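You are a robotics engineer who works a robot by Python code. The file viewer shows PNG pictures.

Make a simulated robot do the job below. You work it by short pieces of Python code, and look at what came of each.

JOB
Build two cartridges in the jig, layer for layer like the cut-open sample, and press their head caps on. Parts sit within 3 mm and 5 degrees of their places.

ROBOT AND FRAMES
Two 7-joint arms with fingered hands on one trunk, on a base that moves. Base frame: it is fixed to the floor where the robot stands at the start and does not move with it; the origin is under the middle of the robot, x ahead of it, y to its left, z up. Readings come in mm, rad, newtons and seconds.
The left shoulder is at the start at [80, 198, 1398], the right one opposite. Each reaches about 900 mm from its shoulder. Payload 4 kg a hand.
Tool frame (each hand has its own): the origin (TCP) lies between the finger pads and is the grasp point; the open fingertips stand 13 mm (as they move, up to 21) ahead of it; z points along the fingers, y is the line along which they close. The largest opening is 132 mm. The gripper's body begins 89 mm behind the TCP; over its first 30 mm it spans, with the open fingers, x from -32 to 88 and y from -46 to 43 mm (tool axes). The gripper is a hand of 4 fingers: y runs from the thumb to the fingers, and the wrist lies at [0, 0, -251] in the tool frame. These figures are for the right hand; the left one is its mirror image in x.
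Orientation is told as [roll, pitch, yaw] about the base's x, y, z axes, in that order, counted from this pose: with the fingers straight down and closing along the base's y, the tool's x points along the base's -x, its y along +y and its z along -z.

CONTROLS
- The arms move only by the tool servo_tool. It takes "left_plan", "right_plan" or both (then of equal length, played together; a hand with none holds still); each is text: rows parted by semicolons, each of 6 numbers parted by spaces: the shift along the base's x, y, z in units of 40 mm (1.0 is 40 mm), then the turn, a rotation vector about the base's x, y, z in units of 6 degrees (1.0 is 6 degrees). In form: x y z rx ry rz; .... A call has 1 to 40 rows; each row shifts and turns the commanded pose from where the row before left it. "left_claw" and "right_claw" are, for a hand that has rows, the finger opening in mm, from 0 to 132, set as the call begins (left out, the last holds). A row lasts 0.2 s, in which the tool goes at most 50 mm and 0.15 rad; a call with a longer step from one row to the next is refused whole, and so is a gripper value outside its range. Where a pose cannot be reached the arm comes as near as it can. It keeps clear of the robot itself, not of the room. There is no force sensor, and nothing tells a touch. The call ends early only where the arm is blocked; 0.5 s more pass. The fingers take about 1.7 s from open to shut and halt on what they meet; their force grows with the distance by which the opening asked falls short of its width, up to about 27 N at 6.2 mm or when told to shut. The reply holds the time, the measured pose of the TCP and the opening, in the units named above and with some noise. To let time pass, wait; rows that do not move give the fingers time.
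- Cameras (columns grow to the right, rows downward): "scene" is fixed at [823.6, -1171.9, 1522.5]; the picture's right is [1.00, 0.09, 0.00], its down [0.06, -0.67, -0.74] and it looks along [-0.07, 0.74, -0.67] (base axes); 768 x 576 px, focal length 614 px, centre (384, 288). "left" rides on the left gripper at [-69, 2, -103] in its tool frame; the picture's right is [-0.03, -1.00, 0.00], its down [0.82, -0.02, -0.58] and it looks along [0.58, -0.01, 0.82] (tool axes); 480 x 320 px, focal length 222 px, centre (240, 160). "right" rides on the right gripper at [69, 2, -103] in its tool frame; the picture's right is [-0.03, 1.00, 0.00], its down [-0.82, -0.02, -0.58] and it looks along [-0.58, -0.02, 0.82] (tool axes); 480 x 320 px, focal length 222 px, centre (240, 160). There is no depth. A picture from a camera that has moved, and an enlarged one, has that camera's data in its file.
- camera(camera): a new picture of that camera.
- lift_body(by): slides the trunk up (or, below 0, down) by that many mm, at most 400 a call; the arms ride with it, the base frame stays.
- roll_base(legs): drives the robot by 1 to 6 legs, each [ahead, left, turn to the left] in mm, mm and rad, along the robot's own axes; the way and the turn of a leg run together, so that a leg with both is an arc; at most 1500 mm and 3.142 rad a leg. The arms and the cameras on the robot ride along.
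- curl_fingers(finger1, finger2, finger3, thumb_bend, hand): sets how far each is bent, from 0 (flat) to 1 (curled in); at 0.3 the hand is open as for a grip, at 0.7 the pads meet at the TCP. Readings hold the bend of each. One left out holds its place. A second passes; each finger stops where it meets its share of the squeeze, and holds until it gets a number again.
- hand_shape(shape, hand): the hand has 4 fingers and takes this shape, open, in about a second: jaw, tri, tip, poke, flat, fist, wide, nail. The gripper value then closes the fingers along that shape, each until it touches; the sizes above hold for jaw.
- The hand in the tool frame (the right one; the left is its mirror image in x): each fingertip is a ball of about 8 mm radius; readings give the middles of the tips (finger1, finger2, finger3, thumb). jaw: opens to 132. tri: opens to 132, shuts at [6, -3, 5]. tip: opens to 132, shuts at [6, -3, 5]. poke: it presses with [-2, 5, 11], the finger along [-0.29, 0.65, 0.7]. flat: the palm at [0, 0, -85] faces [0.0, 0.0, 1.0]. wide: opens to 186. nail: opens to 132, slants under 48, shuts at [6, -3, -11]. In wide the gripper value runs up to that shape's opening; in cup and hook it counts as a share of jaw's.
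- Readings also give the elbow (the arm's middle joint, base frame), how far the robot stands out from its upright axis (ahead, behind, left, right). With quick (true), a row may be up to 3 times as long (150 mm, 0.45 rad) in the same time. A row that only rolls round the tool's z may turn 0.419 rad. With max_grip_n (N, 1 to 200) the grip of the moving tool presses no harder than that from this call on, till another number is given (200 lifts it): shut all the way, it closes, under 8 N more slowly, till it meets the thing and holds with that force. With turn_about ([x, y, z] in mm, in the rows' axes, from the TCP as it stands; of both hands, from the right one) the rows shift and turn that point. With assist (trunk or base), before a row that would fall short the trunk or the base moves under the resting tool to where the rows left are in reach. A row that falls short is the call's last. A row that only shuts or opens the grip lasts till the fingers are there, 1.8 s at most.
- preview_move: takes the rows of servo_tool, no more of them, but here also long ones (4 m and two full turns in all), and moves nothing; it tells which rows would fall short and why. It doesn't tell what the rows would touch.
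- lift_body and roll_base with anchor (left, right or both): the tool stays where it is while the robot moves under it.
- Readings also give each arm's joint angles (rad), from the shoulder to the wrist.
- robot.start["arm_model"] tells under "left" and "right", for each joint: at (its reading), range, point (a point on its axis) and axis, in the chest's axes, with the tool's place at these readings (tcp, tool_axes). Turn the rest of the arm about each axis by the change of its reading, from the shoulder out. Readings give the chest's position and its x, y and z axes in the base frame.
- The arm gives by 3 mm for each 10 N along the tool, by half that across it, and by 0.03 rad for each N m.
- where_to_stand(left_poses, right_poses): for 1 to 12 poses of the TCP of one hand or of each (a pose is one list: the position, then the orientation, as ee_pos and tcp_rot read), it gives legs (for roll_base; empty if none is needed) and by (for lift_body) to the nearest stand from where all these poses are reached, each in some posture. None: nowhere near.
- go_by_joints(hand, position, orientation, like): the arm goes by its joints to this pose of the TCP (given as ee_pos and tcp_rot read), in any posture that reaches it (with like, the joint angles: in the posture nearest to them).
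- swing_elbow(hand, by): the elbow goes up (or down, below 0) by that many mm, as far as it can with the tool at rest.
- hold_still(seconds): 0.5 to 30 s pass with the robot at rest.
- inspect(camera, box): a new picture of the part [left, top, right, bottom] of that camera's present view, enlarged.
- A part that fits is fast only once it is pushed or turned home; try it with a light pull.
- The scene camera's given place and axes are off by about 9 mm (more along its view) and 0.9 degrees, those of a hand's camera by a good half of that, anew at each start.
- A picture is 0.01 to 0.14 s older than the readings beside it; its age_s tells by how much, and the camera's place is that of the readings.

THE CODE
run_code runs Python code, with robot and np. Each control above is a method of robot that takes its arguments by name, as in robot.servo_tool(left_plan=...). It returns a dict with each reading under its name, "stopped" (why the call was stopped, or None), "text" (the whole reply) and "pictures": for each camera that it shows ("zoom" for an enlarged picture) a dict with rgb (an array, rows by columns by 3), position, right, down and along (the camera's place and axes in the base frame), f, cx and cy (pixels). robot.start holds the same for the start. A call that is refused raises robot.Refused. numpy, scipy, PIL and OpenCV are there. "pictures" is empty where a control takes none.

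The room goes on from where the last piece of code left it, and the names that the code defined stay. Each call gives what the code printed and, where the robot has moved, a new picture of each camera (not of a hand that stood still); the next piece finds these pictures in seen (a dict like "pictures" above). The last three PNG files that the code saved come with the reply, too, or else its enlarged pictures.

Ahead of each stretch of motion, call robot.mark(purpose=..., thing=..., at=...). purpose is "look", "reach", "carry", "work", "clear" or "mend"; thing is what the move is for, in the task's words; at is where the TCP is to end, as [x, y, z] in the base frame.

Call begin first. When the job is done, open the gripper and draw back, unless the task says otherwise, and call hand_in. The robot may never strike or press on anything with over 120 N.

Request:
begin()

```text
The code runs in /workdir/runs/start0.
t: 0.0
left_ee_pos: [526.1, -65.4, 987.2]
left_tcp_rot: [-0.001, 0.002, 0.0]
left_width: 132.0
left_shape: jaw
left_bend: [0.3, 0.3, 0.3, 0.3]
left_fingertips: [[-18.1, 74.0, 4.9], [17.9, 73.8, 4.7], [17.9, -74.2, 4.9], [-18.2, -74.2, 5.4]]
left_joint angles: [-0.532, 0.583, 0.065, 1.349, 2.032, 2.655, -2.149]
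left_elbow: [272.2, 83.8, 1147.7]
right_ee_pos: [292.7, -401.2, 986.6]
right_tcp_rot: [0.001, 0.001, -0.001]
right_width: 131.9
right_shape: jaw
right_bend: [0.3, 0.3, 0.3, 0.3]
right_fingertips: [[17.7, 74.3, 4.5], [-18.0, 73.9, 5.0], [-18.2, -74.1, 4.7], [17.6, -75.2, 5.4]]
right_joint angles: [0.764, -0.654, 1.115, 1.59, 1.89, 2.813, -0.445]
right_elbow: [85.2, -202.3, 1129.2]
trunk travel left (down, up): [-808.0, 32.0]
robot x, y, heading: [-0.1, -0.4, -0.002]
stands out: [621.0, 275.0, 289.0, 484.0]
chest position: [2.7, -2.2, 1397.3]
chest axes: [[1.0, 0.0, -0.0018], [0.0, 1.0, 0.0011], [0.0018, -0.0011, 1.0]]
at 0 s; pictures: scene, right, left
```

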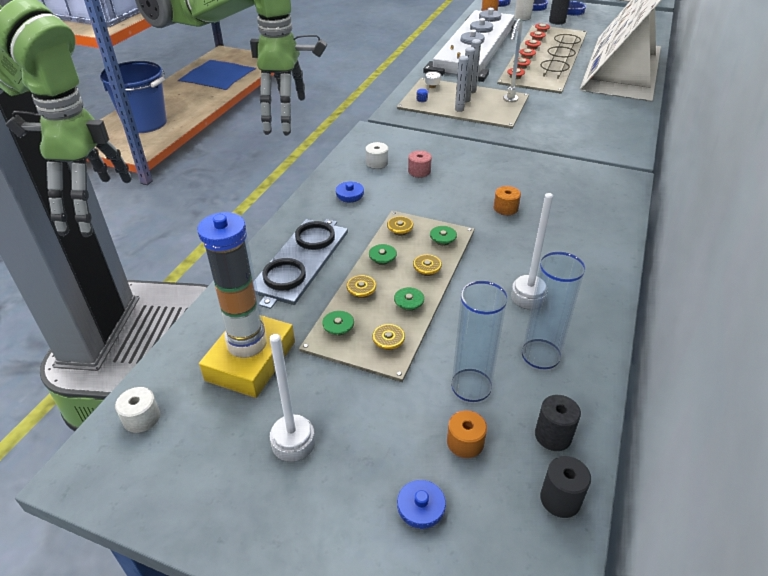

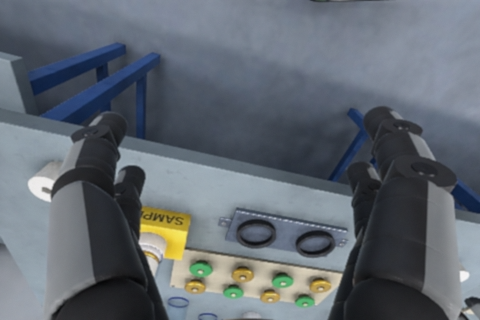

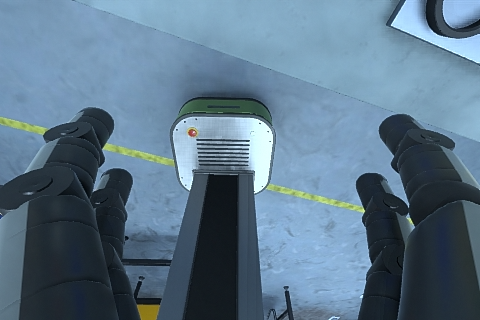

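```python
print(robot.start.keys())
for k,v in robot.start['pictures'].items():
    print(k,{a:(b if a!='rgb' else b.shape) for a,b in v.items()})
print(robot.start['arm_model'])
from PIL import Image
r=robot.inspect(camera='scene',box=[170,195,330,405]); print(r['text'])
Image.fromarray(r['pictures']['zoom']['rgb']).save('a.png')
r=robot.inspect(camera='scene',box=[290,190,490,390]); 
Image.fromarray(r['pictures']['zoom']['rgb']).save('b.png')
r=robot.inspect(camera='scene',box=[420,180,640,420]); 
Image.fromarray(r['pictures']['zoom']['rgb']).save('c.png')
```

```text
dict_keys(['stopped', 'text', 't', 'left_ee_pos', 'left_tcp_rot', 'left_width', 'left_shape', 'left_bend', 'left_fingertips', 'left_joint angles', 'left_elbow', 'right_ee_pos', 'right_tcp_rot', 'right_width', 'right_shape', 'right_bend', 'right_fingertips', 'right_joint angles', 'right_elbow', 'trunk travel left (down, up)', 'robot x, y, heading', 'stands out', 'chest position', 'chest axes', 'pictures', 'arm_model'])
scene {'position': array([  823.6, -1171.9,  1522.5]), 'right': array([0.9955, 0.0947, 0.    ]), 'down': array([ 0.0636, -0.6682, -0.7412]), 'along': array([-0.0702,  0.7379, -0.6713]), 'f': 614.5, 'cx': 384.0, 'cy': 288.0, 'age_s': 0.053, 'rgb': (576, 768, 3)}
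right {'position': array([ 224.5, -400.5, 1090.3]), 'right': array([0.0247, 0.9997, 0.0012]), 'down': array([ 0.8171, -0.0208,  0.5761]), 'along': array([ 0.5759, -0.0133, -0.8174]), 'f': 222.3, 'cx': 240.0, 'cy': 160.0, 'age_s': 0.037, 'rgb': (320, 480, 3)}
left {'position': array([ 596. ,  -64.3, 1090.3]), 'right': array([ 0.0257, -0.9997, -0.0027]), 'down': array([-0.8142, -0.0224,  0.5802]), 'along': array([-0.5802, -0.0127, -0.8144]), 'f': 222.3, 'cx': 240.0, 'cy': 160.0, 'age_s': 0.023, 'rgb': (320, 480, 3)}
{'left': {'at': [-0.53302, 0.58311, 0.06423, 1.34966, 2.03121, 2.65499, -2.14815], 'range': [[-1.8675, 1.8675], [-1.15192, 2.16421], [-0.45379, 1.65806], [0.03491, 2.56563], [-2.86234, 2.86234], [-2.86234, 2.86234], [-3.00197, 3.00197]], 'point': [[77.3, 199.2, 100.1], [77.5, 199.1, 0.1], [157.4, 152.0, -139.9], [269.5, 85.8, -251.9], [358.9, 33.1, -244.1], [521.5, -62.8, -158.0], [521.7, -62.9, -228.0]], 'axis': [[-0.0018, 0.0011, 1.0], [-0.5081, -0.8613, 0.0001], [-0.5081, -0.8613, 0.0001], [-0.5081, -0.8613, 0.0001], [-0.7835, 0.4622, -0.4154], [-0.4739, 0.7263, 0.4979], [-0.0026, 0.0014, 1.0]], 'slides': [False, False, False, False, False, False, False], 'tcp': [522.1, -63.2, -409.3], 'tool_axes': [[-1.0, 0.0, -0.0026], [0.0, 1.0, -0.0014], [0.0026, -0.0014, -1.0]]}, 'right': {'at': [0.76498, -0.65485, 1.11474, 1.58947, 1.89037, 2.81417, -0.44576], 'range': [[-1.8675, 1.8675], [-1.15192, 2.16421], [-0.45379, 1.65806], [0.03491, 2.56563], [-2.86234, 2.86234], [-2.86234, 2.86234], [-3.00197, 3.00197]], 'point': [[77.3, -195.8, 100.6], [77.5, -195.9, 0.5], [3.9, -125.3, -132.9], [81.2, -199.4, -267.2], [155.7, -270.9, -254.0], [288.4, -398.3, -158.0], [288.6, -398.4, -228.0]], 'axis': [[0.0018, -0.0011, -1.0], [-0.6925, -0.7214, -0.0004], [-0.6925, -0.7214, -0.0004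], [-0.6925, -0.7214, -0.0004], [0.6395, -0.6141, 0.4625], [0.7827, -0.374, -0.4974], [0.0028, -0.0014, -1.0]], 'slides': [False, False, False, False, False, False, False], 'tcp': [289.1, -398.7, -409.4], 'tool_axes': [[-1.0, 0.0, -0.0028], [0.0, 1.0, -0.0014], [0.0028, -0.0014, -1.0]]}}
2.74 times; it has an f, cx and cy of its own
at 0 s; pictures: a.png, b.png, c.png
```

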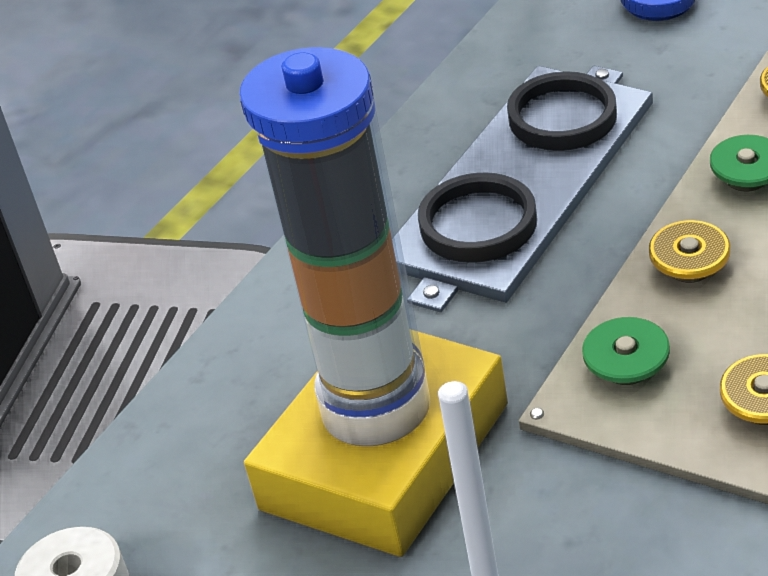

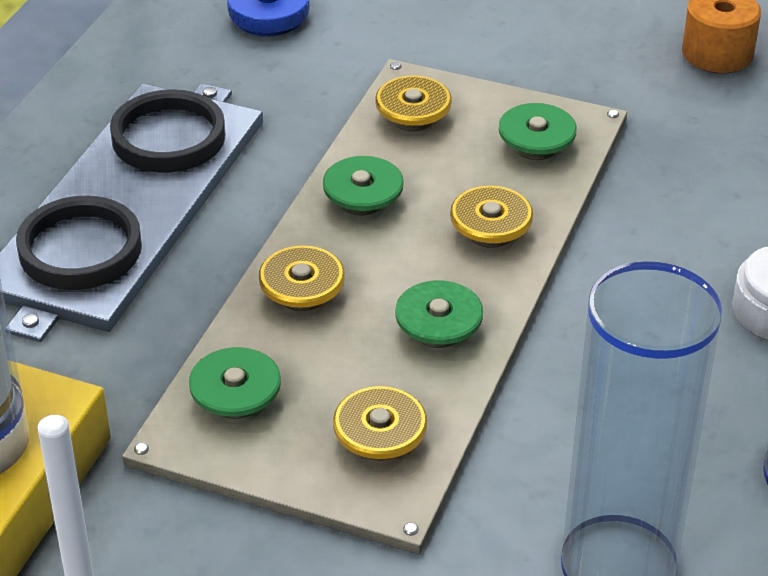

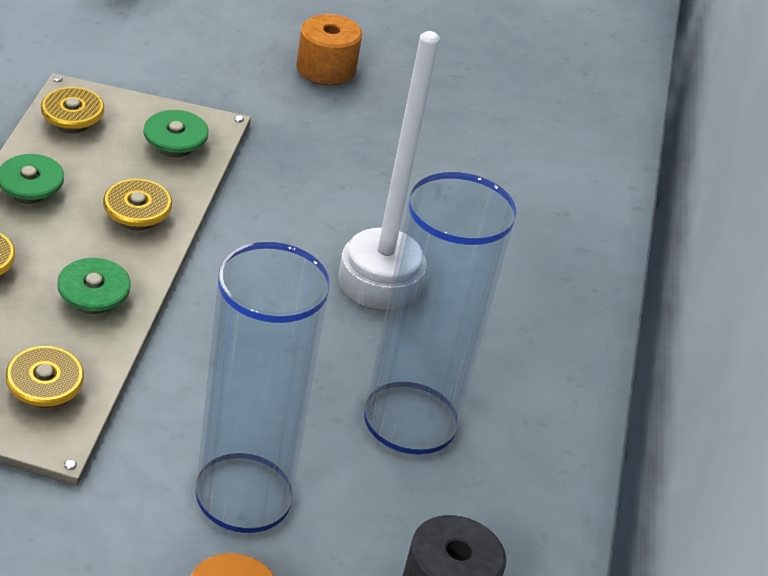

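```python
def zoom(cam,box,name):
    r=robot.inspect(camera=cam,box=box); p=r['pictures']['zoom']
    Image.fromarray(p['rgb']).save(name); return p
z1=zoom('scene',[185,205,285,295],'a.png')
z2=zoom('scene',[195,280,305,375],'b.png')
z3=zoom('scene',[310,130,470,220],'c.png')
```

```text
at 0 s; pictures: a.png, b.png, c.png
```

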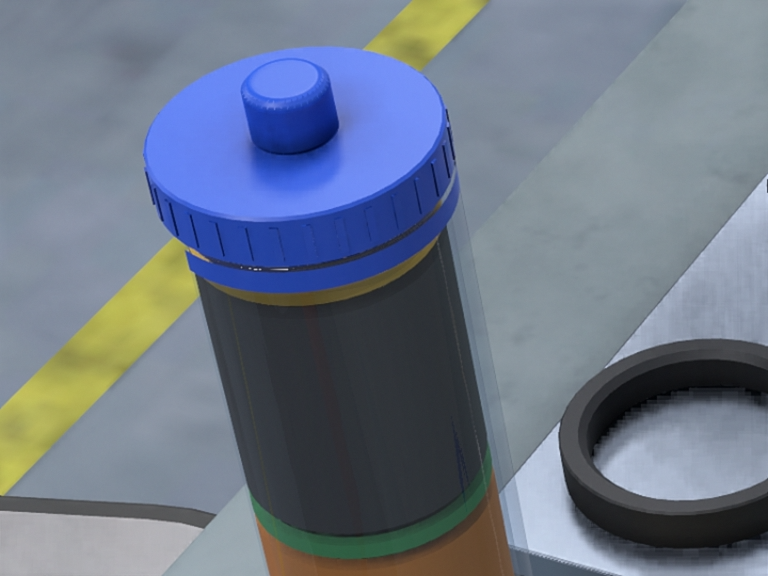

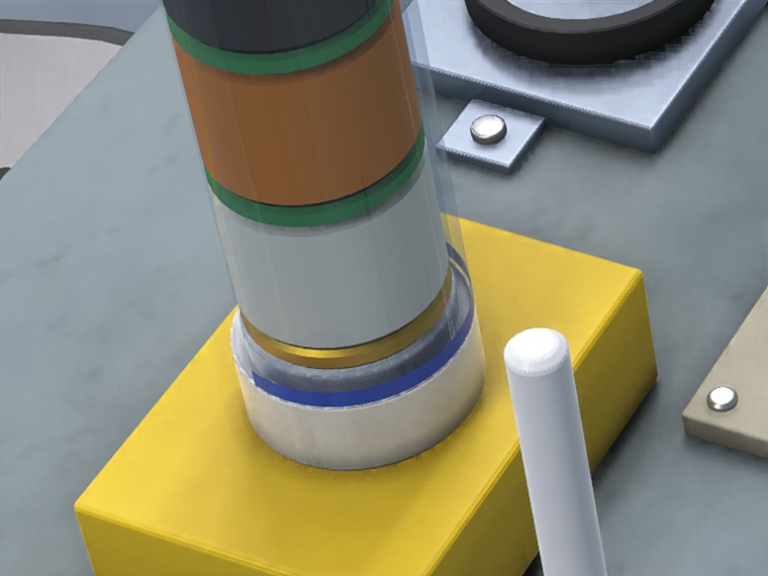

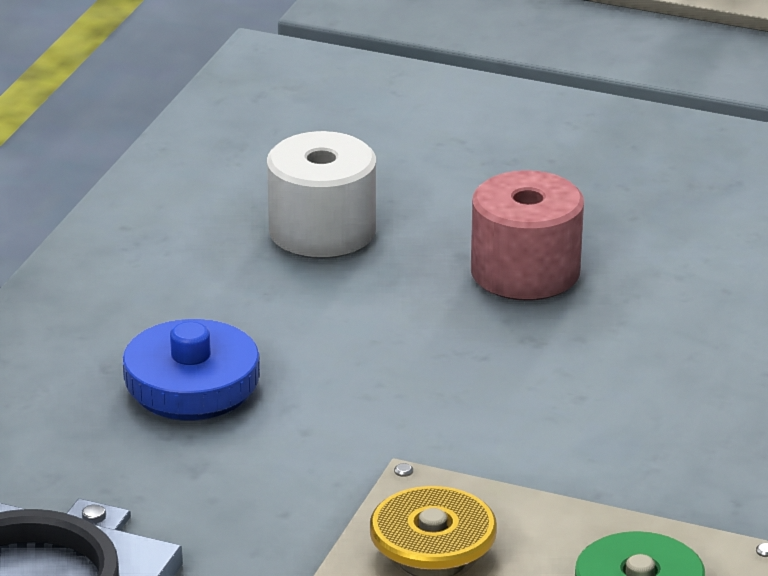

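```python
z4=zoom('scene',[380,380,620,545],'a.png')
z5=zoom('scene',[100,325,330,480],'b.png')
z6=zoom('right',[100,180,370,320],'c.png')
```

```text
at 0 s; pictures: a.png, b.png, c.png
```

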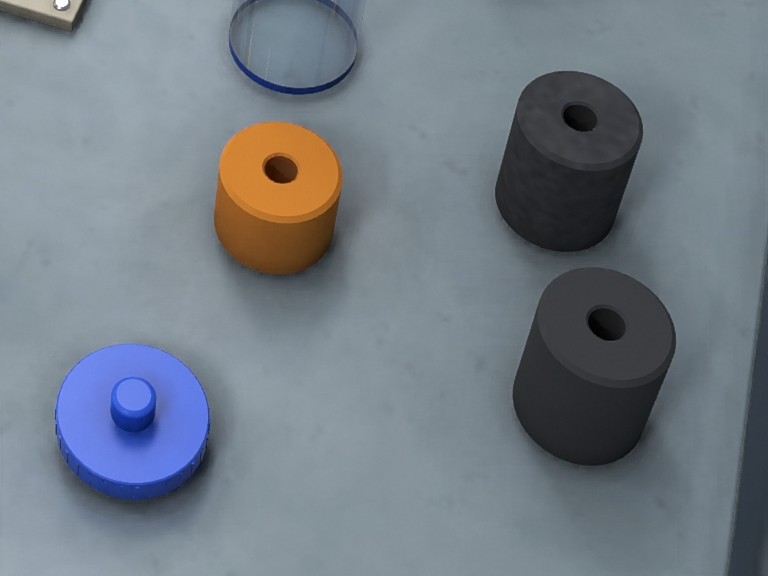

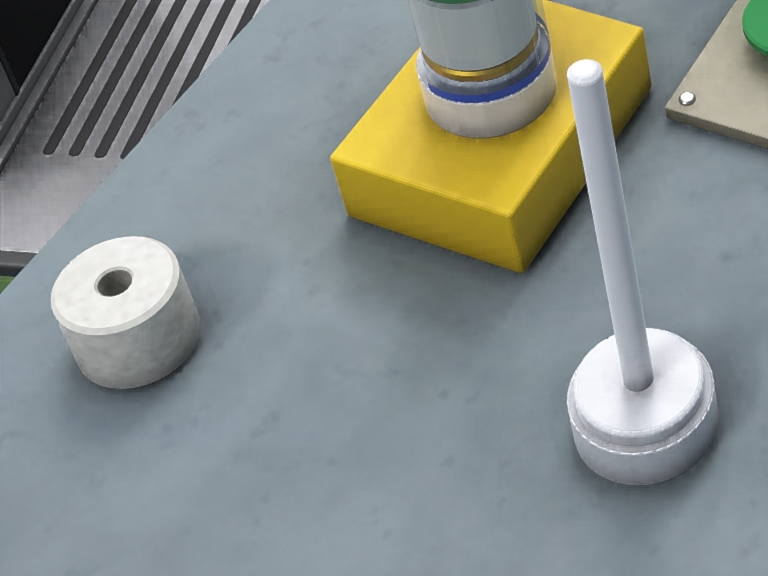

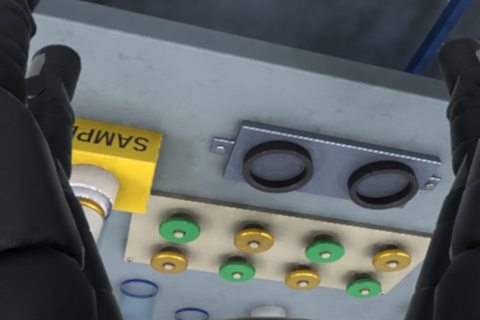

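```python
import cv2
from scipy.spatial.transform import Rotation as Rot
from scipy.optimize import least_squares
np.set_printoptions(precision=1,suppress=True,linewidth=160)
P0=robot.start['pictures']
def ray(p,u,v):
    d=np.array(p['along'])+np.array(p['right'])*(u-p['cx'])/p['f']+np.array(p['down'])*(v-p['cy'])/p['f']
    return np.array(p['position'],float),d/np.linalg.norm(d)
def onz(p,u,v,z):
    o,d=ray(p,u,v); return o+d*(z-o[2])/d[2]
def proj(p,X):
    X=np.asarray(X,float)-p['position']
    z=X@p['along']; return np.stack([p['cx']+p['f']*(X@p['right'])/z,p['cy']+p['f']*(X@p['down'])/z],-1)
def tri(rs):
    A=np.zeros((3,3));b=np.zeros(3)
    for o,d in rs:
        M=np.eye(3)-np.outer(d,d);A+=M;b+=M@o
    X=np.linalg.solve(A,b)
    return X,[np.linalg.norm((np.eye(3)-np.outer(d,d))@(X-o)) for o,d in rs]
print({k:v for k,v in z6.items() if k!='rgb'})
zb=zoom('scene',[290,190,490,390],'b.png')
za=zoom('scene',[170,195,330,405],'a.png')
print({k:v for k,v in zb.items() if k!='rgb'})
pairs={'g1':((234,376),(179,232)),'y1':((379,416),(168,266)),'y2':((301,271),(254,243)),'g2':((439,306),(236,274)),'g3':((361,177),(326,255)),'y3':((491,208),(301,283)),'y4':((413,96),(393,264)),'g4':((537,123),(365,291)),'js1':((30,320),(220,148)),'js2':((209,92),(430,185))}
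for k,(a,b) in pairs.items():
    print(k,*tri([ray(zb,*a),ray(z6,*b)]))
zl=zoom('left',[360,0,480,80],'c.png')
```

```text
{'position': array([ 224.5, -400.5, 1090.3]), 'right': array([0., 1., 0.]), 'down': array([ 0.8, -0. ,  0.6]), 'along': array([ 0.6, -0. , -0.8]), 'f': 395.1, 'cx': 248.9, 'cy': 35.6, 'age_s': 0.037}
{'position': array([  823.6, -1171.9,  1522.5]), 'right': array([1. , 0.1, 0. ]), 'down': array([ 0.1, -0.7, -0.7]), 'along': array([-0.1,  0.7, -0.7]), 'f': 1769.6, 'cx': 366.7, 'cy': 282.2, 'age_s': 0.053}
g1 [ 687.9 -497.5  836.5] [np.float64(2.4975939077352494), np.float64(2.4975939077352836)]
y1 [ 769.4 -521.8  838. ] [np.float64(2.0877308788362967), np.float64(2.087730878836319)]
y2 [ 713.7 -408.   837. ] [np.float64(3.095598408153724), np.float64(3.0955984081537236)]
g2 [ 795.3 -432.9  837.8] [np.float64(1.7641352195592928), np.float64(1.7641352195593474)]
g3 [ 740.1 -318.1  838.8] [np.float64(4.2215155253775), np.float64(4.221515525377507)]
y3 [ 821. -344.  839.] [np.float64(2.0150319256389366), np.float64(2.0150319256389535)]
y4 [ 765.5 -229.4  838.5] [np.float64(4.756194562056734), np.float64(4.756194562056922)]
g4 [ 846.8 -252.9  838.3] [np.float64(3.4731312490770243), np.float64(3.4731312490769004)]
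js1 [ 559.1 -441.6  815.7] [np.float64(3.7036799824155366), np.float64(3.70367998241563)]
js2 [ 626.  -207.5  817. ] [np.float64(5.456775870218284), np.float64(5.456775870218295)]
at 0 s; pictures: b.png, a.png, c.png
```

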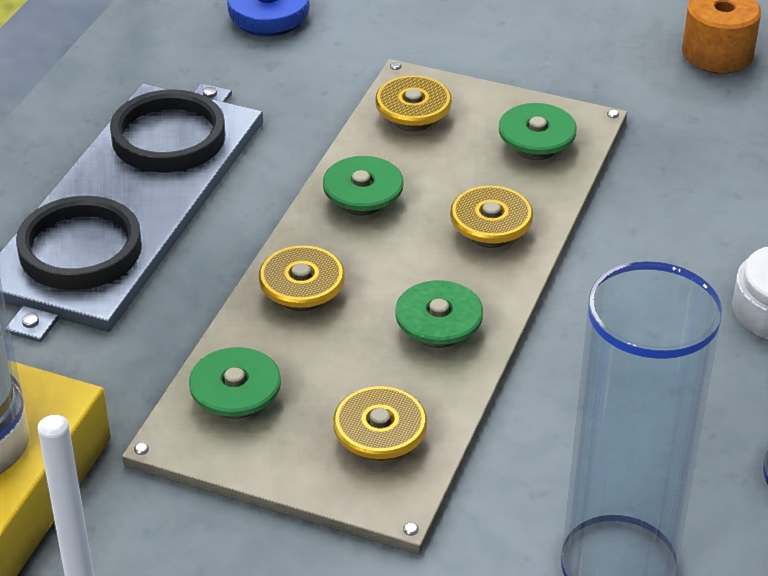

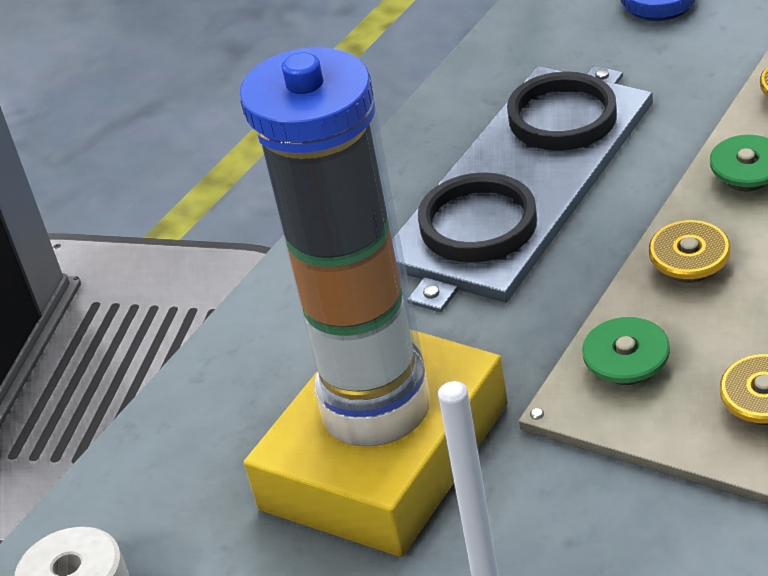

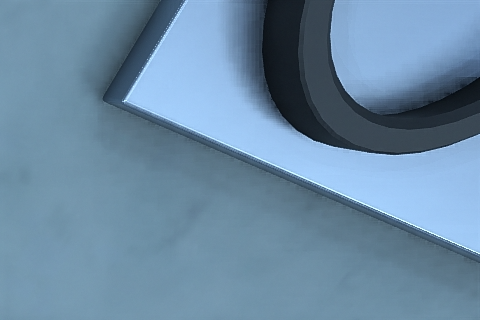

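```python
S=P0['scene']
ZT=810
zc=zoom('scene',[420,180,640,420],'c.png')
def height(p,base,top,z0=ZT):
    B=onz(p,*base,z0); o,d=ray(p,*top)
    t=((B-o)[:2]@d[:2])/(d[:2]@d[:2]); T=o+t*d
    return B,T
def wid(p,a,b,z): return np.linalg.norm(onz(p,*a,z)-onz(p,*b,z))
print('tube1',*height(zc,(244,492),(274,281)),wid(zc,(196,492),(292,492),ZT))
print('tube2',*height(zc,(411,417),(462,206)),wid(zc,(364,417),(458,417),ZT))
print('base2',*height(zc,(381,275),(429,37)),wid(zc,(338,275),(425,275),ZT))
print('base1',*height(z5,(645,430),(585,70)),wid(z5,(572,430),(718,430),ZT))
print('white1',*height(z5,(137,336),(114,283)),wid(z5,(73,336),(201,336),ZT))
print('white2',*height(z3,(322,226),(321,156)),wid(z3,(268,226),(376,226),ZT))
print('pink',*height(z3,(526,267),(527,196)),wid(z3,(471,267),(582,267),ZT))
print('cap2',*height(z3,(191,386),(190,331)),wid(z3,(123,365),(260,365),ZT+15))
print('orange1',*height(z4,(275,222),(280,168)),wid(z4,(214,222),(336,222),ZT))
print('orange2',*height(zc,(327,62),(331,29)),wid(zc,(297,62),(358,62),ZT))
print('black1',*height(z4,(580,405),(606,323)),wid(z4,(513,405),(647,405),ZT))
print('black2',*height(z4,(557,200),(580,117)),wid(z4,(496,200),(618,200),ZT))
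print('cap1',*height(z4,(133,440),(133,395)),wid(z4,(56,415),(209,415),ZT+15))
print('jig1',onz(zb,79,236,830),wid(zb,(17,240),(141,240),830),wid(zb,(28,236),(131,236),830))
print('jig2',onz(zb,168,125,830))
print('sample',*height(za,(373,400),(302,66),845))
for u,v in [(17,503),(362,122),(654,172),(607,570)]: print(onz(S,u,v,ZT))
print('disc',wid(zb,(189,381),(281,381),834))
```

```text
tube1 [ 897.6 -588.1  810. ] [ 896.7 -588.   986.6] 58.837482439586566
tube2 [1005.3 -516.3  810. ] [1003.7 -515.9  986.9] 60.504966540049715
base2 [ 996.7 -382.   810. ] [ 994.8 -381.6 1010.6] 61.88335589215548
base1 [ 657.1 -714.   810. ] [ 657.9 -713.7 1021. ] 58.9044770961932
white1 [ 435.4 -689.   810. ] [ 435.5 -688.9  845.9] 53.763390479739094
white2 [694.1  26.7 810. ] [693.9  26.7 846.4] 50.22977523039507
pink [790.4  -0.3 810. ] [789.4  -0.3 846.5] 50.62088395074518
cap2 [ 651.5 -110.9  810. ] [ 652.1 -110.8  837.7] 58.445409108842725
orange1 [ 888.8 -687.   810. ] [ 887.5 -686.8  848.2] 51.58894872146873
orange2 [ 972.2 -118.3  810. ] [ 971.2 -118.2  842.8] 51.50766875635599
black1 [1007.4 -759.7  810. ] [1005.9 -759.   868.2] 52.441667445653714
black2 [1008.8 -664.6  810. ] [1007.5 -664.1  867.4] 52.09309054240214
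cap1 [ 833.9 -790.8  810. ] [ 832.6 -790.8  843.5] 58.3791742981325
jig1 [ 575.4 -385.9  830. ] 74.2395835355898 61.825224723867436
jig2 [ 609.  -272.2  830. ]
sample [ 557.9 -564.3  845. ] [ 558.9 -563.8 1068.4]
[ 331.7 -829.2  810. ]
[637.5 212.1 810. ]
[1299.9   42.4  810. ]
[1049.2 -843.9  810. ]
disc 50.22477562858452
at 0 s; pictures: c.png
```

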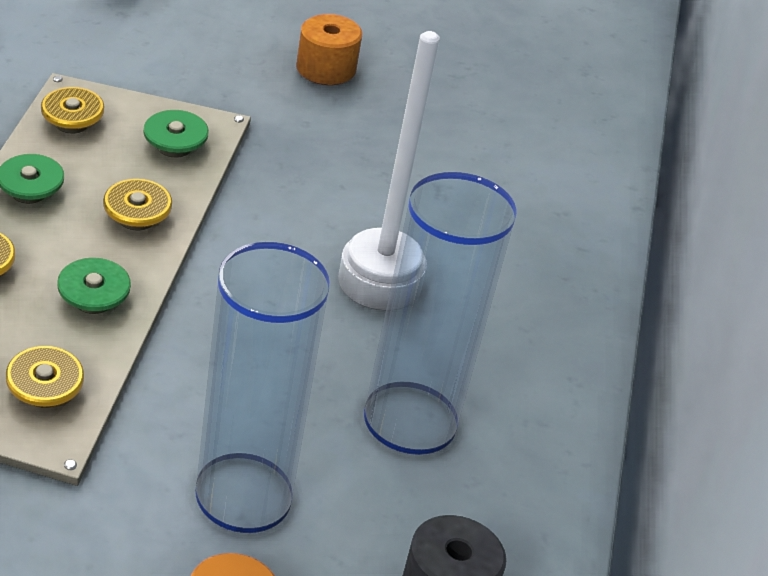

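```python
zh1=zoom('scene',[0,90,140,245],'a.png')
zh2=zoom('scene',[220,10,340,145],'b.png')
zh3=zoom('scene',[0,0,260,450],'c.png')
for u,v in [(222,98),(222,173),(195,173),(253,173),(172,140),(274,140),(222,113)]:
    print((u,v),onz(P0['left'],u,v,0),onz(P0['left'],u,v,250))
for u,v in [(122,47),(155,57),(352,113),(103,80),(140,140),(330,175)]:
    print((u,v),onz(P0['right'],u,v,0))
```

```text
(222, 98) [199.2  18.9   0. ] [290.2  -0.2 250. ]
(222, 173) [-284.2   29.2    0. ] [-82.4   7.8 250. ]
(195, 173) [-288.9  199.     0. ] [-86.  138.6 250. ]
(253, 173) [-278.8 -165.5    0. ] [ -78.2 -142.3  250. ]
(172, 140) [-52.3 307.4   0. ] [ 96.3 222.1 250. ]
(274, 140) [ -36.6 -270.     0. ] [ 108.5 -222.8  250. ]
(222, 113) [118.7  20.6   0. ] [228.1   1.2 250. ]
(122, 47) [ 369.2 -924.     0. ]
(155, 57) [ 413.3 -788.4    0. ]
(352, 113) [707.3 174.2   0. ]
(103, 80) [  508.  -1061.7     0. ]
(140, 140) [ 840.3 -978.6    0. ]
(330, 175) [1122.8  146.1    0. ]
at 0 s; pictures: a.png, b.png, c.png
```

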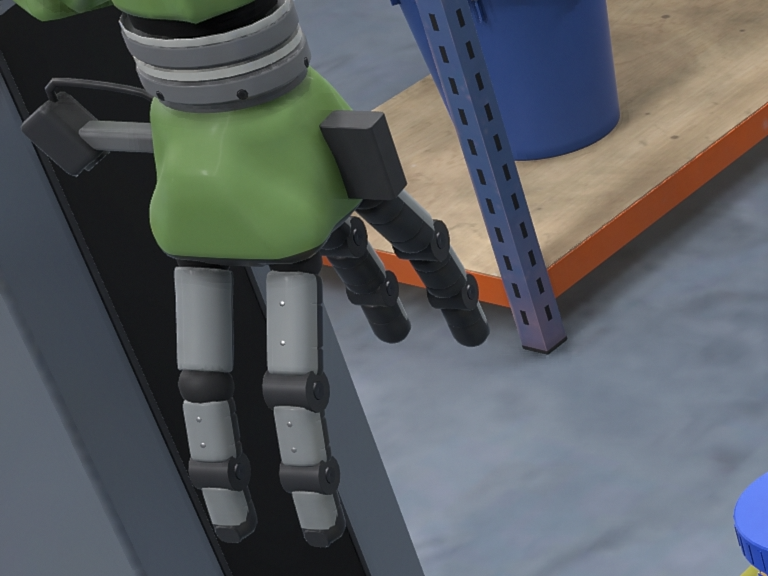

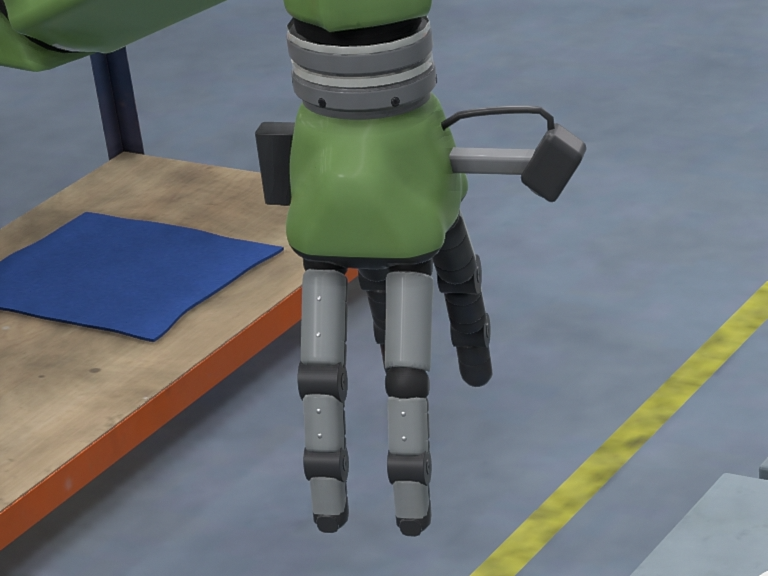

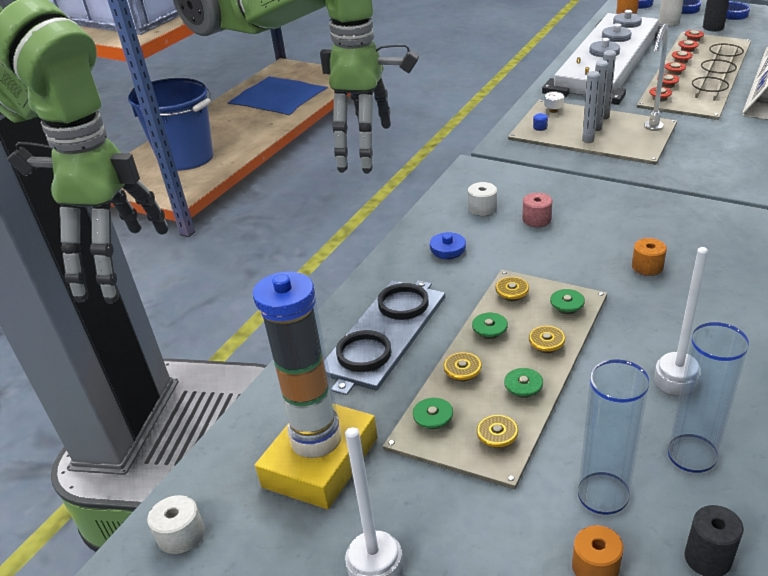

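```python
AM=robot.start['arm_model']
R0=np.diag([-1.,1,-1])
def rpy2R(r): return Rot.from_euler('xyz',r).as_matrix()@R0
def R2rpy(R): return Rot.from_matrix(R@R0.T).as_euler('xyz')
def rod_(a,t):
    K=np.array([[0,-a[2],a[1]],[a[2],0,-a[0]],[-a[1],a[0],0]]); return np.eye(3)+np.sin(t)*K+(1-np.cos(t))*K@K
MM={}
for h in AM:
    m=AM[h]; ax=np.array(m['axis']); ax/=np.linalg.norm(ax,axis=1)[:,None]
    MM[h]=dict(at=np.array(m['at']),pt=np.array(m['point']),ax=ax,tcp=np.array(m['tcp']),R=Rot.from_matrix(np.array(m['tool_axes']).T).as_matrix(),rg=np.array(m['range']))
def fk(h,q):
    m=MM[h];R=np.eye(3);t=np.zeros(3);pts=[];axs=[]
    for i in range(7):
        pts.append(R@m['pt'][i]+t);axs.append(R@m['ax'][i])
        Ri=rod_(m['ax'][i],q[i]-m['at'][i]); t=R@(m['pt'][i]-Ri@m['pt'][i])+t; R=R@Ri
    return R@m['tcp']+t,R@m['R'],np.array(pts),np.array(axs)
def ik(h,p,R,q0,it=60):
    m=MM[h];q=np.array(q0,float);lo=m['rg'][:,0]+.03;hi=m['rg'][:,1]-.03
    for k in range(it):
        pp,RR,pts,axs=fk(h,q)
        e=np.r_[(p-pp)/300,Rot.from_matrix(R@RR.T).as_rotvec()]
        if np.linalg.norm(e)<1e-3: return q,True
        J=np.r_[np.cross(axs,pp-pts).T/300,axs.T]
        for _ in range(3):
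            dq=J.T@np.linalg.solve(J@J.T+1e-3*np.eye(6),e)
            bad=((q<=lo)&(dq<0))|((q>=hi)&(dq>0))
            if not bad.any(): break
            J[:,bad]=0
        dq*=min(1,.4/(np.abs(dq).max()+1e-9)); q=np.clip(q+dq,lo,hi)
    return q,False
def Rgrip(h,psi,th):
    psi,th=np.radians([psi,th])
    z=np.array([np.sin(th)*np.cos(psi),np.sin(th)*np.sin(psi),-np.cos(th)])
    x=np.array([np.cos(th)*np.cos(psi),np.cos(th)*np.sin(psi),np.sin(th)])*(1 if h=='right' else -1)
    return np.stack([x,np.cross(z,x),z],1)
TA=-16.3
TU=np.array([np.cos(np.radians(TA)),np.sin(np.radians(TA)),0]);TV=np.array([-TU[1],TU[0],0]);TO=np.array([332,-829,0.])
def T2B(u,v,z=0): return TO+u*TU+v*TV+np.array([0,0,z])
def B2T(p): return np.array([(p-TO)@TU,(p-TO)@TV,p[2]])
print('robot in table frame',B2T(np.zeros(3)))
np.set_printoptions(precision=2)
for h in ['left','right']:
    s=1 if h=='left' else -1
    print(h,fk(h,np.zeros(7))[0],fk(h,np.zeros(7))[1].round(2).tolist())
    print(fk(h,np.zeros(7))[2].round(0).tolist())
    for p,psi in [((400,60*s,-550),-30*s),((400,60*s,-370),-30*s),((400,60*s,-550),-5*s),((550,60*s,-580),-60*s),((800,200*s,-450),-10*s)]:
        for q6 in (1,-1):
            q,ok=ik(h,np.array(p,float),Rgrip(h,psi,60),[0,0,.5,1.2,0,q6,0])
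            print(p,psi,ok,q,fk(h,q)[2][3].round(0))
print(robot.preview_move(left_plan='1 0 0 0 -10 0')['text'])
```

```text
robot in table frame [-551.3  702.5    0. ]
left [  79.07  198.23 -892.19] [[-0.0, 1.0, 0.0], [1.0, 0.0, -0.0], [-0.0, 0.0, -1.0]]
[[77.0, 199.0, 100.0], [77.0, 199.0, 0.0], [78.0, 199.0, -168.0], [114.0, 199.0, -336.0], [78.0, 199.0, -433.0], [79.0, 198.0, -641.0], [79.0, 198.0, -711.0]]
(400, 60, -550) -30 True [-0.22 -1.11  1.15  1.01  1.56 -0.3   0.01] [ -29.  223. -241.]
(400, 60, -550) -30 True [-0.22 -0.73  0.35  1.63  0.97 -0.4   0.67] [ -60.  230. -294.]
(400, 60, -370) -30 False [-0.48 -0.58 -0.09  2.54  2.83  0.98 -1.82] [ -70.  276. -295.]
(400, 60, -370) -30 True [-0.22 -1.05  0.69  2.07  0.62 -0.85  1.34] [ -88.  236. -254.]
(400, 60, -550) -5 True [-0.85 -0.81  0.64  1.4   1.76  0.83 -0.29] [   2.  286. -287.]
(400, 60, -550) -5 False [-0.76 -0.29 -0.42  2.07 -0.73 -0.8   2.97] [ -16.  288. -312.]
(550, 60, -580) -60 True [ 0.14 -0.07  0.95  0.06 -2.15  1.15  2.39] [ 217.  218. -247.]
(550, 60, -580) -60 True [ 0.14  0.01  0.35  0.85  1.5  -1.25  0.2 ] [ 171.  212. -312.]
(800, 200, -450) -10 True [ 0.08  0.39  0.73  0.14  0.86 -0.36  0.79] [ 307.  216. -197.]
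(800, 200, -450) -10 True [ 0.08  0.44  0.28  0.73  0.63 -0.54  1.13] [ 288.  215. -253.]
right [  79.09 -196.91 -891.93] [[0.0, 1.0, 0.0], [1.0, -0.0, -0.0], [-0.0, 0.0, -1.0]]
[[77.0, -196.0, 101.0], [77.0, -196.0, 0.0], [78.0, -196.0, -167.0], [114.0, -196.0, -335.0], [78.0, -196.0, -433.0], [79.0, -197.0, -641.0], [79.0, -197.0, -711.0]]
(400, -60, -550) 30 True [-0.2  -1.1   1.1   1.06  1.52 -0.32  0.06] [ -33. -219. -244.]
(400, -60, -550) 30 True [-0.2  -0.73  0.34  1.64  1.01 -0.41  0.64] [ -61. -225. -294.]
(400, -60, -370) 30 False [-0.48 -0.58 -0.09  2.54  2.83  0.98 -1.82] [ -71. -273. -294.]
(400, -60, -370) 30 True [-0.2  -1.05  0.69  2.07  0.65 -0.86  1.31] [ -89. -230. -253.]
(400, -60, -550) 5 True [-0.84 -0.82  0.64  1.4   1.76  0.81 -0.28] [   0. -283. -286.]
(400, -60, -550) 5 False [-0.76 -0.3  -0.41  2.07 -0.73 -0.8   2.97] [ -17. -286. -311.]
(550, -60, -580) 60 True [ 0.14 -0.07  0.95  0.06 -2.15  1.15  2.38] [ 217. -216. -246.]
(550, -60, -580) 60 True [ 0.14  0.01  0.35  0.84  1.51 -1.26  0.19] [ 172. -210. -312.]
(800, -200, -450) 10 True [ 0.08  0.39  0.73  0.13  0.89 -0.36  0.76] [ 308. -215. -195.]
(800, -200, -450) 10 True [ 0.08  0.44  0.28  0.72  0.64 -0.55  1.12] [ 288. -213. -252.]
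every row is in reach
left fingertips at the last pose, as now bent (base frame): [[578.0, 10.0, 1000.0], [560.0, 10.0, 969.0], [560.0, -138.0, 969.0], [578.0, -138.0, 1000.0]]
at 0 s; pictures: scene
```

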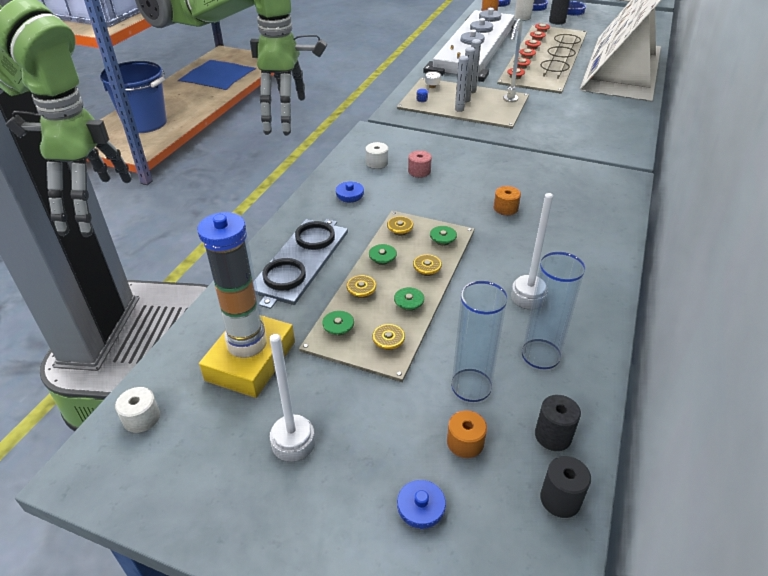

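```python
Z0={h:fk(h,np.zeros(7)) for h in MM}
def ang_about(a,u,v):
    u=u-a*(a@u);v=v-a*(a@v); return np.arctan2(a@np.cross(u,v),u@v)
def aik(h,p,R,q3,br=-1):
    tcp0,Rt0,pts,axs=Z0[h]; rg=MM[h]['rg']
    w=p-251*R[:,2]; d=w-pts[1]; r=np.hypot(d[0],d[1]); s=1 if h=='left' else -1
    az=np.arctan2(d[1],d[0]); q1=az*s
    if abs(q1)>1.84: return None
    def rot(v,a): return np.array([v[0]*np.cos(a)-v[1]*np.sin(a),v[0]*np.sin(a)+v[1]*np.cos(a)])
    A=np.array([0,-168.])+rot([36,-168.],q3); B=np.array([-36,-305.]); t=np.array([r,d[2]])
    la,lb,lt=map(np.linalg.norm,(A,B,t)); c=(lt*lt-la*la-lb*lb)/(2*la*lb)
    if abs(c)>1: return None
    g=np.arccos(c); aA=np.arctan2(A[0],-A[1]); aB=np.arctan2(B[0],-B[1])
    q4=g+aA-aB-q3
    C=A+rot(B,q3+q4); q2=np.arctan2(t[0],-t[1])-np.arctan2(C[0],-C[1])
    Rf=rod_(axs[0],q1)@rod_(axs[1],q2+q3+q4)
    M=Rf.T@R@Rt0.T; a5,a6,a7=axs[4:7]; tz=M@a7
    c6=((tz@a5)*(a5@a7)-.25)/.75
    if c6<-1: return None
    q6=br*np.arccos(min(c6,1)); R6=rod_(a6,q6); q5=ang_about(a5,R6@a7,tz)
    M7=(rod_(a5,q5)@R6).T@M; q7=ang_about(a7,np.array([1.,0,0]),M7[:,0])
    q=np.array([q1,q2,q3,q4,q5,q6,q7])
    if (q<rg[:,0]+.02).any() or (q>rg[:,1]-.02).any(): return None
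    return q
for h in MM:
    s=1 if h=='left' else -1
    p=np.array([550,60*s,-580.]);R=Rgrip(h,-60*s,60);q=aik(h,p,R,.35);print(q,fk(h,q)[0],np.abs(fk(h,q)[1]-R).max())
def segd(P,a,b):
    ab=b-a;t=np.clip((P-a)@ab/(ab@ab),0,1); return np.linalg.norm(P-a-t[:,None]*ab,axis=1)
def body_spheres(h,q):
    tcp,R,pts,axs=fk(h,q); s=1 if h=='right' else -1
    out=[]
    def line(a,b,r,n): 
        for t in np.linspace(0,1,n): out.append([*(a+(b-a)*t),r])
    line(pts[1],pts[2],60,3);line(pts[2],pts[3],60,4);line(pts[3],pts[4],58,3);line(pts[4],pts[5],52,5)
    out.append([*pts[5],65]); line(pts[5],tcp-R[:,2]*110,48,5)
    out.append([*(tcp+R@np.array([70*s,0,-105])),25])
    for x in(-18,18):
        for y in(-1,1): line(tcp+R@np.array([x,y*42,-85]),tcp+R@np.array([x,y*42,0]),11,4)
    return np.array(out)
def clear(sp,obs):
    best=(999,None)
    for k,(u,v,r,top) in obs.items():
        dh=np.maximum(np.hypot(sp[:,0]-u,sp[:,1]-v)-r,0);dz=np.maximum(sp[:,2]-top,0)
        d=(np.hypot(dh,dz)-sp[:,3]).min()
        if d<best[0]: best=(d,k)
    return best
OB0=dict(sample=(142,318,31,1070),white1=(60,163,26,846),base1=(280,202,30,1012),cap1=(470,177,30,843),orange1=(494,293,26,846),black1=(628,257,26,868),black2=(603,348,26,868),tube1=(475,390,30,987),tube2=(557,489,30,987),base2=(512,616,30,1012),orange2=(415,862,26,846),pink=(207,924,26,846),white2=(107,923,26,846),cap2=(105,779,30,843))
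DISC=dict(g1=(249,418),y1=(334,418),y2=(249,511),g2=(334,511),g3=(249,604),y3=(334,604),y4=(249,697),g4=(334,697))
def evalpose(st,h,uvz,psi,th,obs,q3s=(0.,.4,.8,1.2)):
    cu,cv,phi,cz=st; Rc=Rot.from_euler('z',phi,degrees=True).as_matrix(); c=np.array([cu,cv,cz])
    R=Rgrip(h,psi,th); s=1 if h=='right' else -1
    p=np.array(uvz,float)-R@np.array([-18*s if th<80 else 0,0,10])
    res=[]
    for q3 in q3s:
        q=aik(h,Rc.T@(p-c),Rc.T@R,q3)
        if q is None: continue
        sp=body_spheres(h,q); loc=sp[:,:3].copy()
        e=sp[7:]; dself=(np.linalg.norm(np.maximum(np.abs(e[:,:3]-[-50,0,-50])-[130,120,200],0),axis=1)-e[:,3]).min()
        sp[:,:3]=loc@Rc.T+c
        res.append((*clear(sp,obs),dself,q))
    return res
def tasks():
    T=[];obs=dict(OB0)
    J={1:(109,494),2:(109,612)}
    seq=[('right','base1',970,90,1),('left','y2',833,60,1),('right','white1',835,60,1),('left','g1',833,60,1),('right','orange1',835,60,1),('left','g2',833,60,1),('right','black1',855,60,1),('left','y1',833,60,1),('right','tube1',965,60,1),('right','cap1',826,60,1),
         ('left','base2',970,90,2),('left','y3',833,60,2),('left','white2',835,60,2),('left','g3',833,60,2),('left','orange2',835,60,2),('left','g4',833,60,2),('right','black2',855,60,2),('left','y4',833,60,2),('right','tube2',965,60,2),('left','cap2',826,60,2)]
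    for h,n,z,th,j in seq:
        uv=DISC[n] if n in DISC else obs[n][:2]; obs.pop(n,None)
        T.append((n,h,[(*uv,z)],th,dict(obs)))
        o=dict(obs);o.pop('J%d'%j,None)
        zs={'bas':[980,1030],'y2':[850,1040],'y3':[850,1040],'whi':[875,1060],'bla':[975,1080],'tub':[990,1190]}.get(n[:3])
        if zs: T.append((n+'>J',h,[(*J[j],z_) for z_ in zs],th,o))
        if n[:4]=='base': obs['J%d'%j]=(*J[j],26,1022)
        if n[:3]=='cap': obs['J%d'%j]=(*J[j],30,1045)
    return T
TS=tasks()
def report(st,verbose=True):
    worst=999
    for n,h,ps,th,obs in TS:
        good=[]
        for psi in range(-120,121,15):
            rs=[evalpose(st,h,p,psi,th,obs) for p in ps]
            if all(rs):
                c=min(min(r[0] for r in x) for x in rs); ds=min(max(r[2] for r in x) for x in rs); b=min(min(abs(r[3][5]) for r in x) for x in rs)
                if c>0 and ds>0: good.append('%d:%d/%d/%.1f'%(psi,c,ds,b))
        print(n,h[0],' '.join(good))
import time;t0=time.time()
report((-180,360,15,1428));print(time.time()-t0)
```

```text
[ 0.13  0.01  0.35  0.85  1.5  -1.25  0.2 ] [ 550.91   59.38 -579.62] 0.0001771321184951269
[ 0.14  0.01  0.35  0.84  1.51 -1.26  0.2 ] [ 551.14  -60.26 -579.39] 0.0001454967789564776
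base1 r 0:38/8/0.6 30:75/10/1.6 45:96/30/2.0 60:100/85/2.3 75:107/125/2.6
base1>J r 0:98/38/2.3 15:94/73/2.0 30:84/80/1.7 45:63/83/1.1 60:37/90/0.4
y2 l -90:62/154/1.9 -75:61/104/1.7 -60:51/75/1.4 -45:32/58/1.1 -30:11/57/0.7
y2>J l -75:100/48/1.9 -60:117/25/1.7
white1 r -90:1/25/2.5 -75:39/71/2.5 -60:64/88/2.5 -45:83/96/2.5 75:119/20/2.6 90:108/47/2.6 105:99/70/2.7 120:93/89/2.7
white1>J r 
g1 l -90:41/105/1.8 -75:40/69/1.5 -60:10/58/1.1 0:3/14/0.7
orange1 r 15:16/71/0.2 30:15/88/0.6 45:19/147/0.9 60:21/177/1.3
g2 l -75:100/178/1.6 -60:77/108/1.4 -45:67/72/1.1 -30:39/59/0.7
black1 r 0:13/171/0.2 15:16/185/0.3
black1>J r 75:0/16/0.8
y1 l -75:38/144/1.4 -60:25/88/1.1 -45:2/58/0.8
tube1 r -45:20/132/1.8 45:20/78/0.9 60:35/106/1.2 75:56/151/1.5 90:58/211/1.8
tube1>J r 75:7/15/0.9
cap1 r -15:17/64/0.5 0:54/64/0.1 15:80/73/0.5 30:98/107/0.9 45:113/151/1.2
base2 l -15:57/157/0.8
base2>J l -45:60/28/2.5 -30:49/7/2.3 15:30/90/1.7 30:18/83/2.0 45:0/80/2.3
y3 l -60:27/181/1.5 -45:15/118/1.3
y3>J l -60:52/1/2.0 -45:43/27/1.9 -30:36/2/1.6
white2 l -15:55/166/1.8 0:60/114/1.5 15:56/79/1.1 30:45/42/0.7 45:37/32/0.3 60:30/36/0.2 75:24/28/0.7 90:2/61/1.1
white2>J l -45:43/25/1.9 -30:36/5/1.7
g3 l -75:40/153/1.9 -60:38/106/1.7 -45:19/74/1.4
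orange2 l 0:65/195/0.7 15:35/158/0.3 30:5/140/0.1 45:3/159/0.5
g4 l -45:63/181/1.5 -30:52/123/1.2 -15:31/75/0.9
black2 r 15:6/167/0.0 30:44/177/0.4
black2>J r 
y4 l -60:46/176/1.9 -45:34/123/1.6 -30:29/90/1.3 -15:33/53/1.0 0:12/44/0.6
tube2 r -15:63/162/1.1 45:1/137/0.7 60:39/173/1.0
tube2>J r 
cap2 l -60:83/188/2.2 -45:95/148/2.0 -30:89/86/1.9 -15:86/52/1.6 0:87/24/1.3 15:82/9/0.9 45:46/16/0.3 60:12/58/0.9
1.5493450164794922
at 0 s; pictures: none, as the robot has not moved
```

```python
def score_task(st3,task,czs=(1425,1330,1240)):
    n,h,ps,th,obs=task; best=(-99,None,None)
    for cz in czs:
        for psi in range(-105,106,15):
            sc=99
            for p in ps:
                rs=evalpose((*st3,cz),h,p,psi,th,obs,q3s=(0.1,.8))
                if not rs: sc=-99;break
                sc=min(sc,max(min(r[0],r[2]+10,abs(r[3][5])*100,(2.5-abs(r[3][5]))*200) for r in rs))
                if sc<=best[0]: break
            if sc>best[0]: best=(sc,psi,cz)
        if best[0]>35: break
    return best
t0=time.time();RES={}
for cu in (-200,-260,-320,-380):
  for cv in (280,380,480,580,680):
    for phi in (-15,0,15,30):
        RES[(cu,cv,phi)]=[score_task((cu,cv,phi),t) for t in TS]
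print(time.time()-t0)
rk=sorted(RES,key=lambda k:-sum(min(r[0],25) for r in RES[k]))
for k in rk[:14]:
    print(k,[(t[0],int(r[0])) for t,r in zip(TS,RES[k]) if r[0]<22])
```

```text
56.02203941345215
(-260, 380, 15) [('orange1', 21), ('black1', 21), ('tube2>J', 18)]
(-260, 380, 30) [('orange1', 21), ('black1>J', 16), ('tube2>J', 13)]
(-260, 280, 15) [('orange1', 21), ('black1', 21), ('y1', 6), ('y3', 7), ('tube2>J', 19)]
(-260, 280, 30) [('white1', 18), ('orange1', 21), ('y1', 7), ('tube1>J', 18), ('base2', 5), ('y3', 15), ('orange2', -3), ('tube2>J', 21)]
(-200, 380, 15) [('white1', -5), ('orange1', 21), ('black1>J', 1), ('tube1>J', 17), ('white2>J', 10), ('black2>J', 9), ('tube2>J', 0)]
(-200, 280, 15) [('white1', -10), ('white1>J', 17), ('orange1', 21), ('black1>J', 12), ('y1', 14), ('tube1>J', 11), ('y3', 2), ('y3>J', 20), ('white2>J', 21), ('black2>J', 7), ('tube2>J', 6)]
(-260, 480, 15) [('white1>J', 8), ('orange1', 17), ('black1', -23), ('black1>J', 0), ('black2', -11), ('tube2>J', 4)]
(-260, 480, 0) [('orange1', 19), ('black1', -35), ('black2', -54), ('black2>J', 15), ('tube2>J', 9)]
(-200, 280, 0) [('y2>J', -2), ('g1', 19), ('orange1', 21), ('tube1>J', 19), ('base2>J', 8), ('y3', -12), ('y3>J', 20), ('white2>J', 7), ('black2>J', 0), ('tube2>J', -1)]
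(-320, 380, 15) [('orange1', 19), ('black1', -99), ('black2', -28)]
(-320, 480, 15) [('orange1', 19), ('black1', -99), ('black2', -41)]
(-320, 580, 15) [('orange1', -8), ('black1', -99), ('cap1', 13), ('black2', 0), ('tube2>J', 18)]
(-200, 380, 30) [('white1', -31), ('white1>J', -19), ('orange1', 21), ('black1>J', -23), ('tube1>J', 0), ('black2>J', 21), ('tube2>J', 3)]
(-200, 380, 0) [('y2>J', 7), ('white1>J', 17), ('orange1', 21), ('black1>J', 17), ('tube1>J', 9), ('base2>J', -31), ('y3', 17), ('y3>J', 0), ('white2>J', 0), ('black2>J', 0), ('tube2>J', 0)]
at 0 s; pictures: none, as the robot has not moved
```

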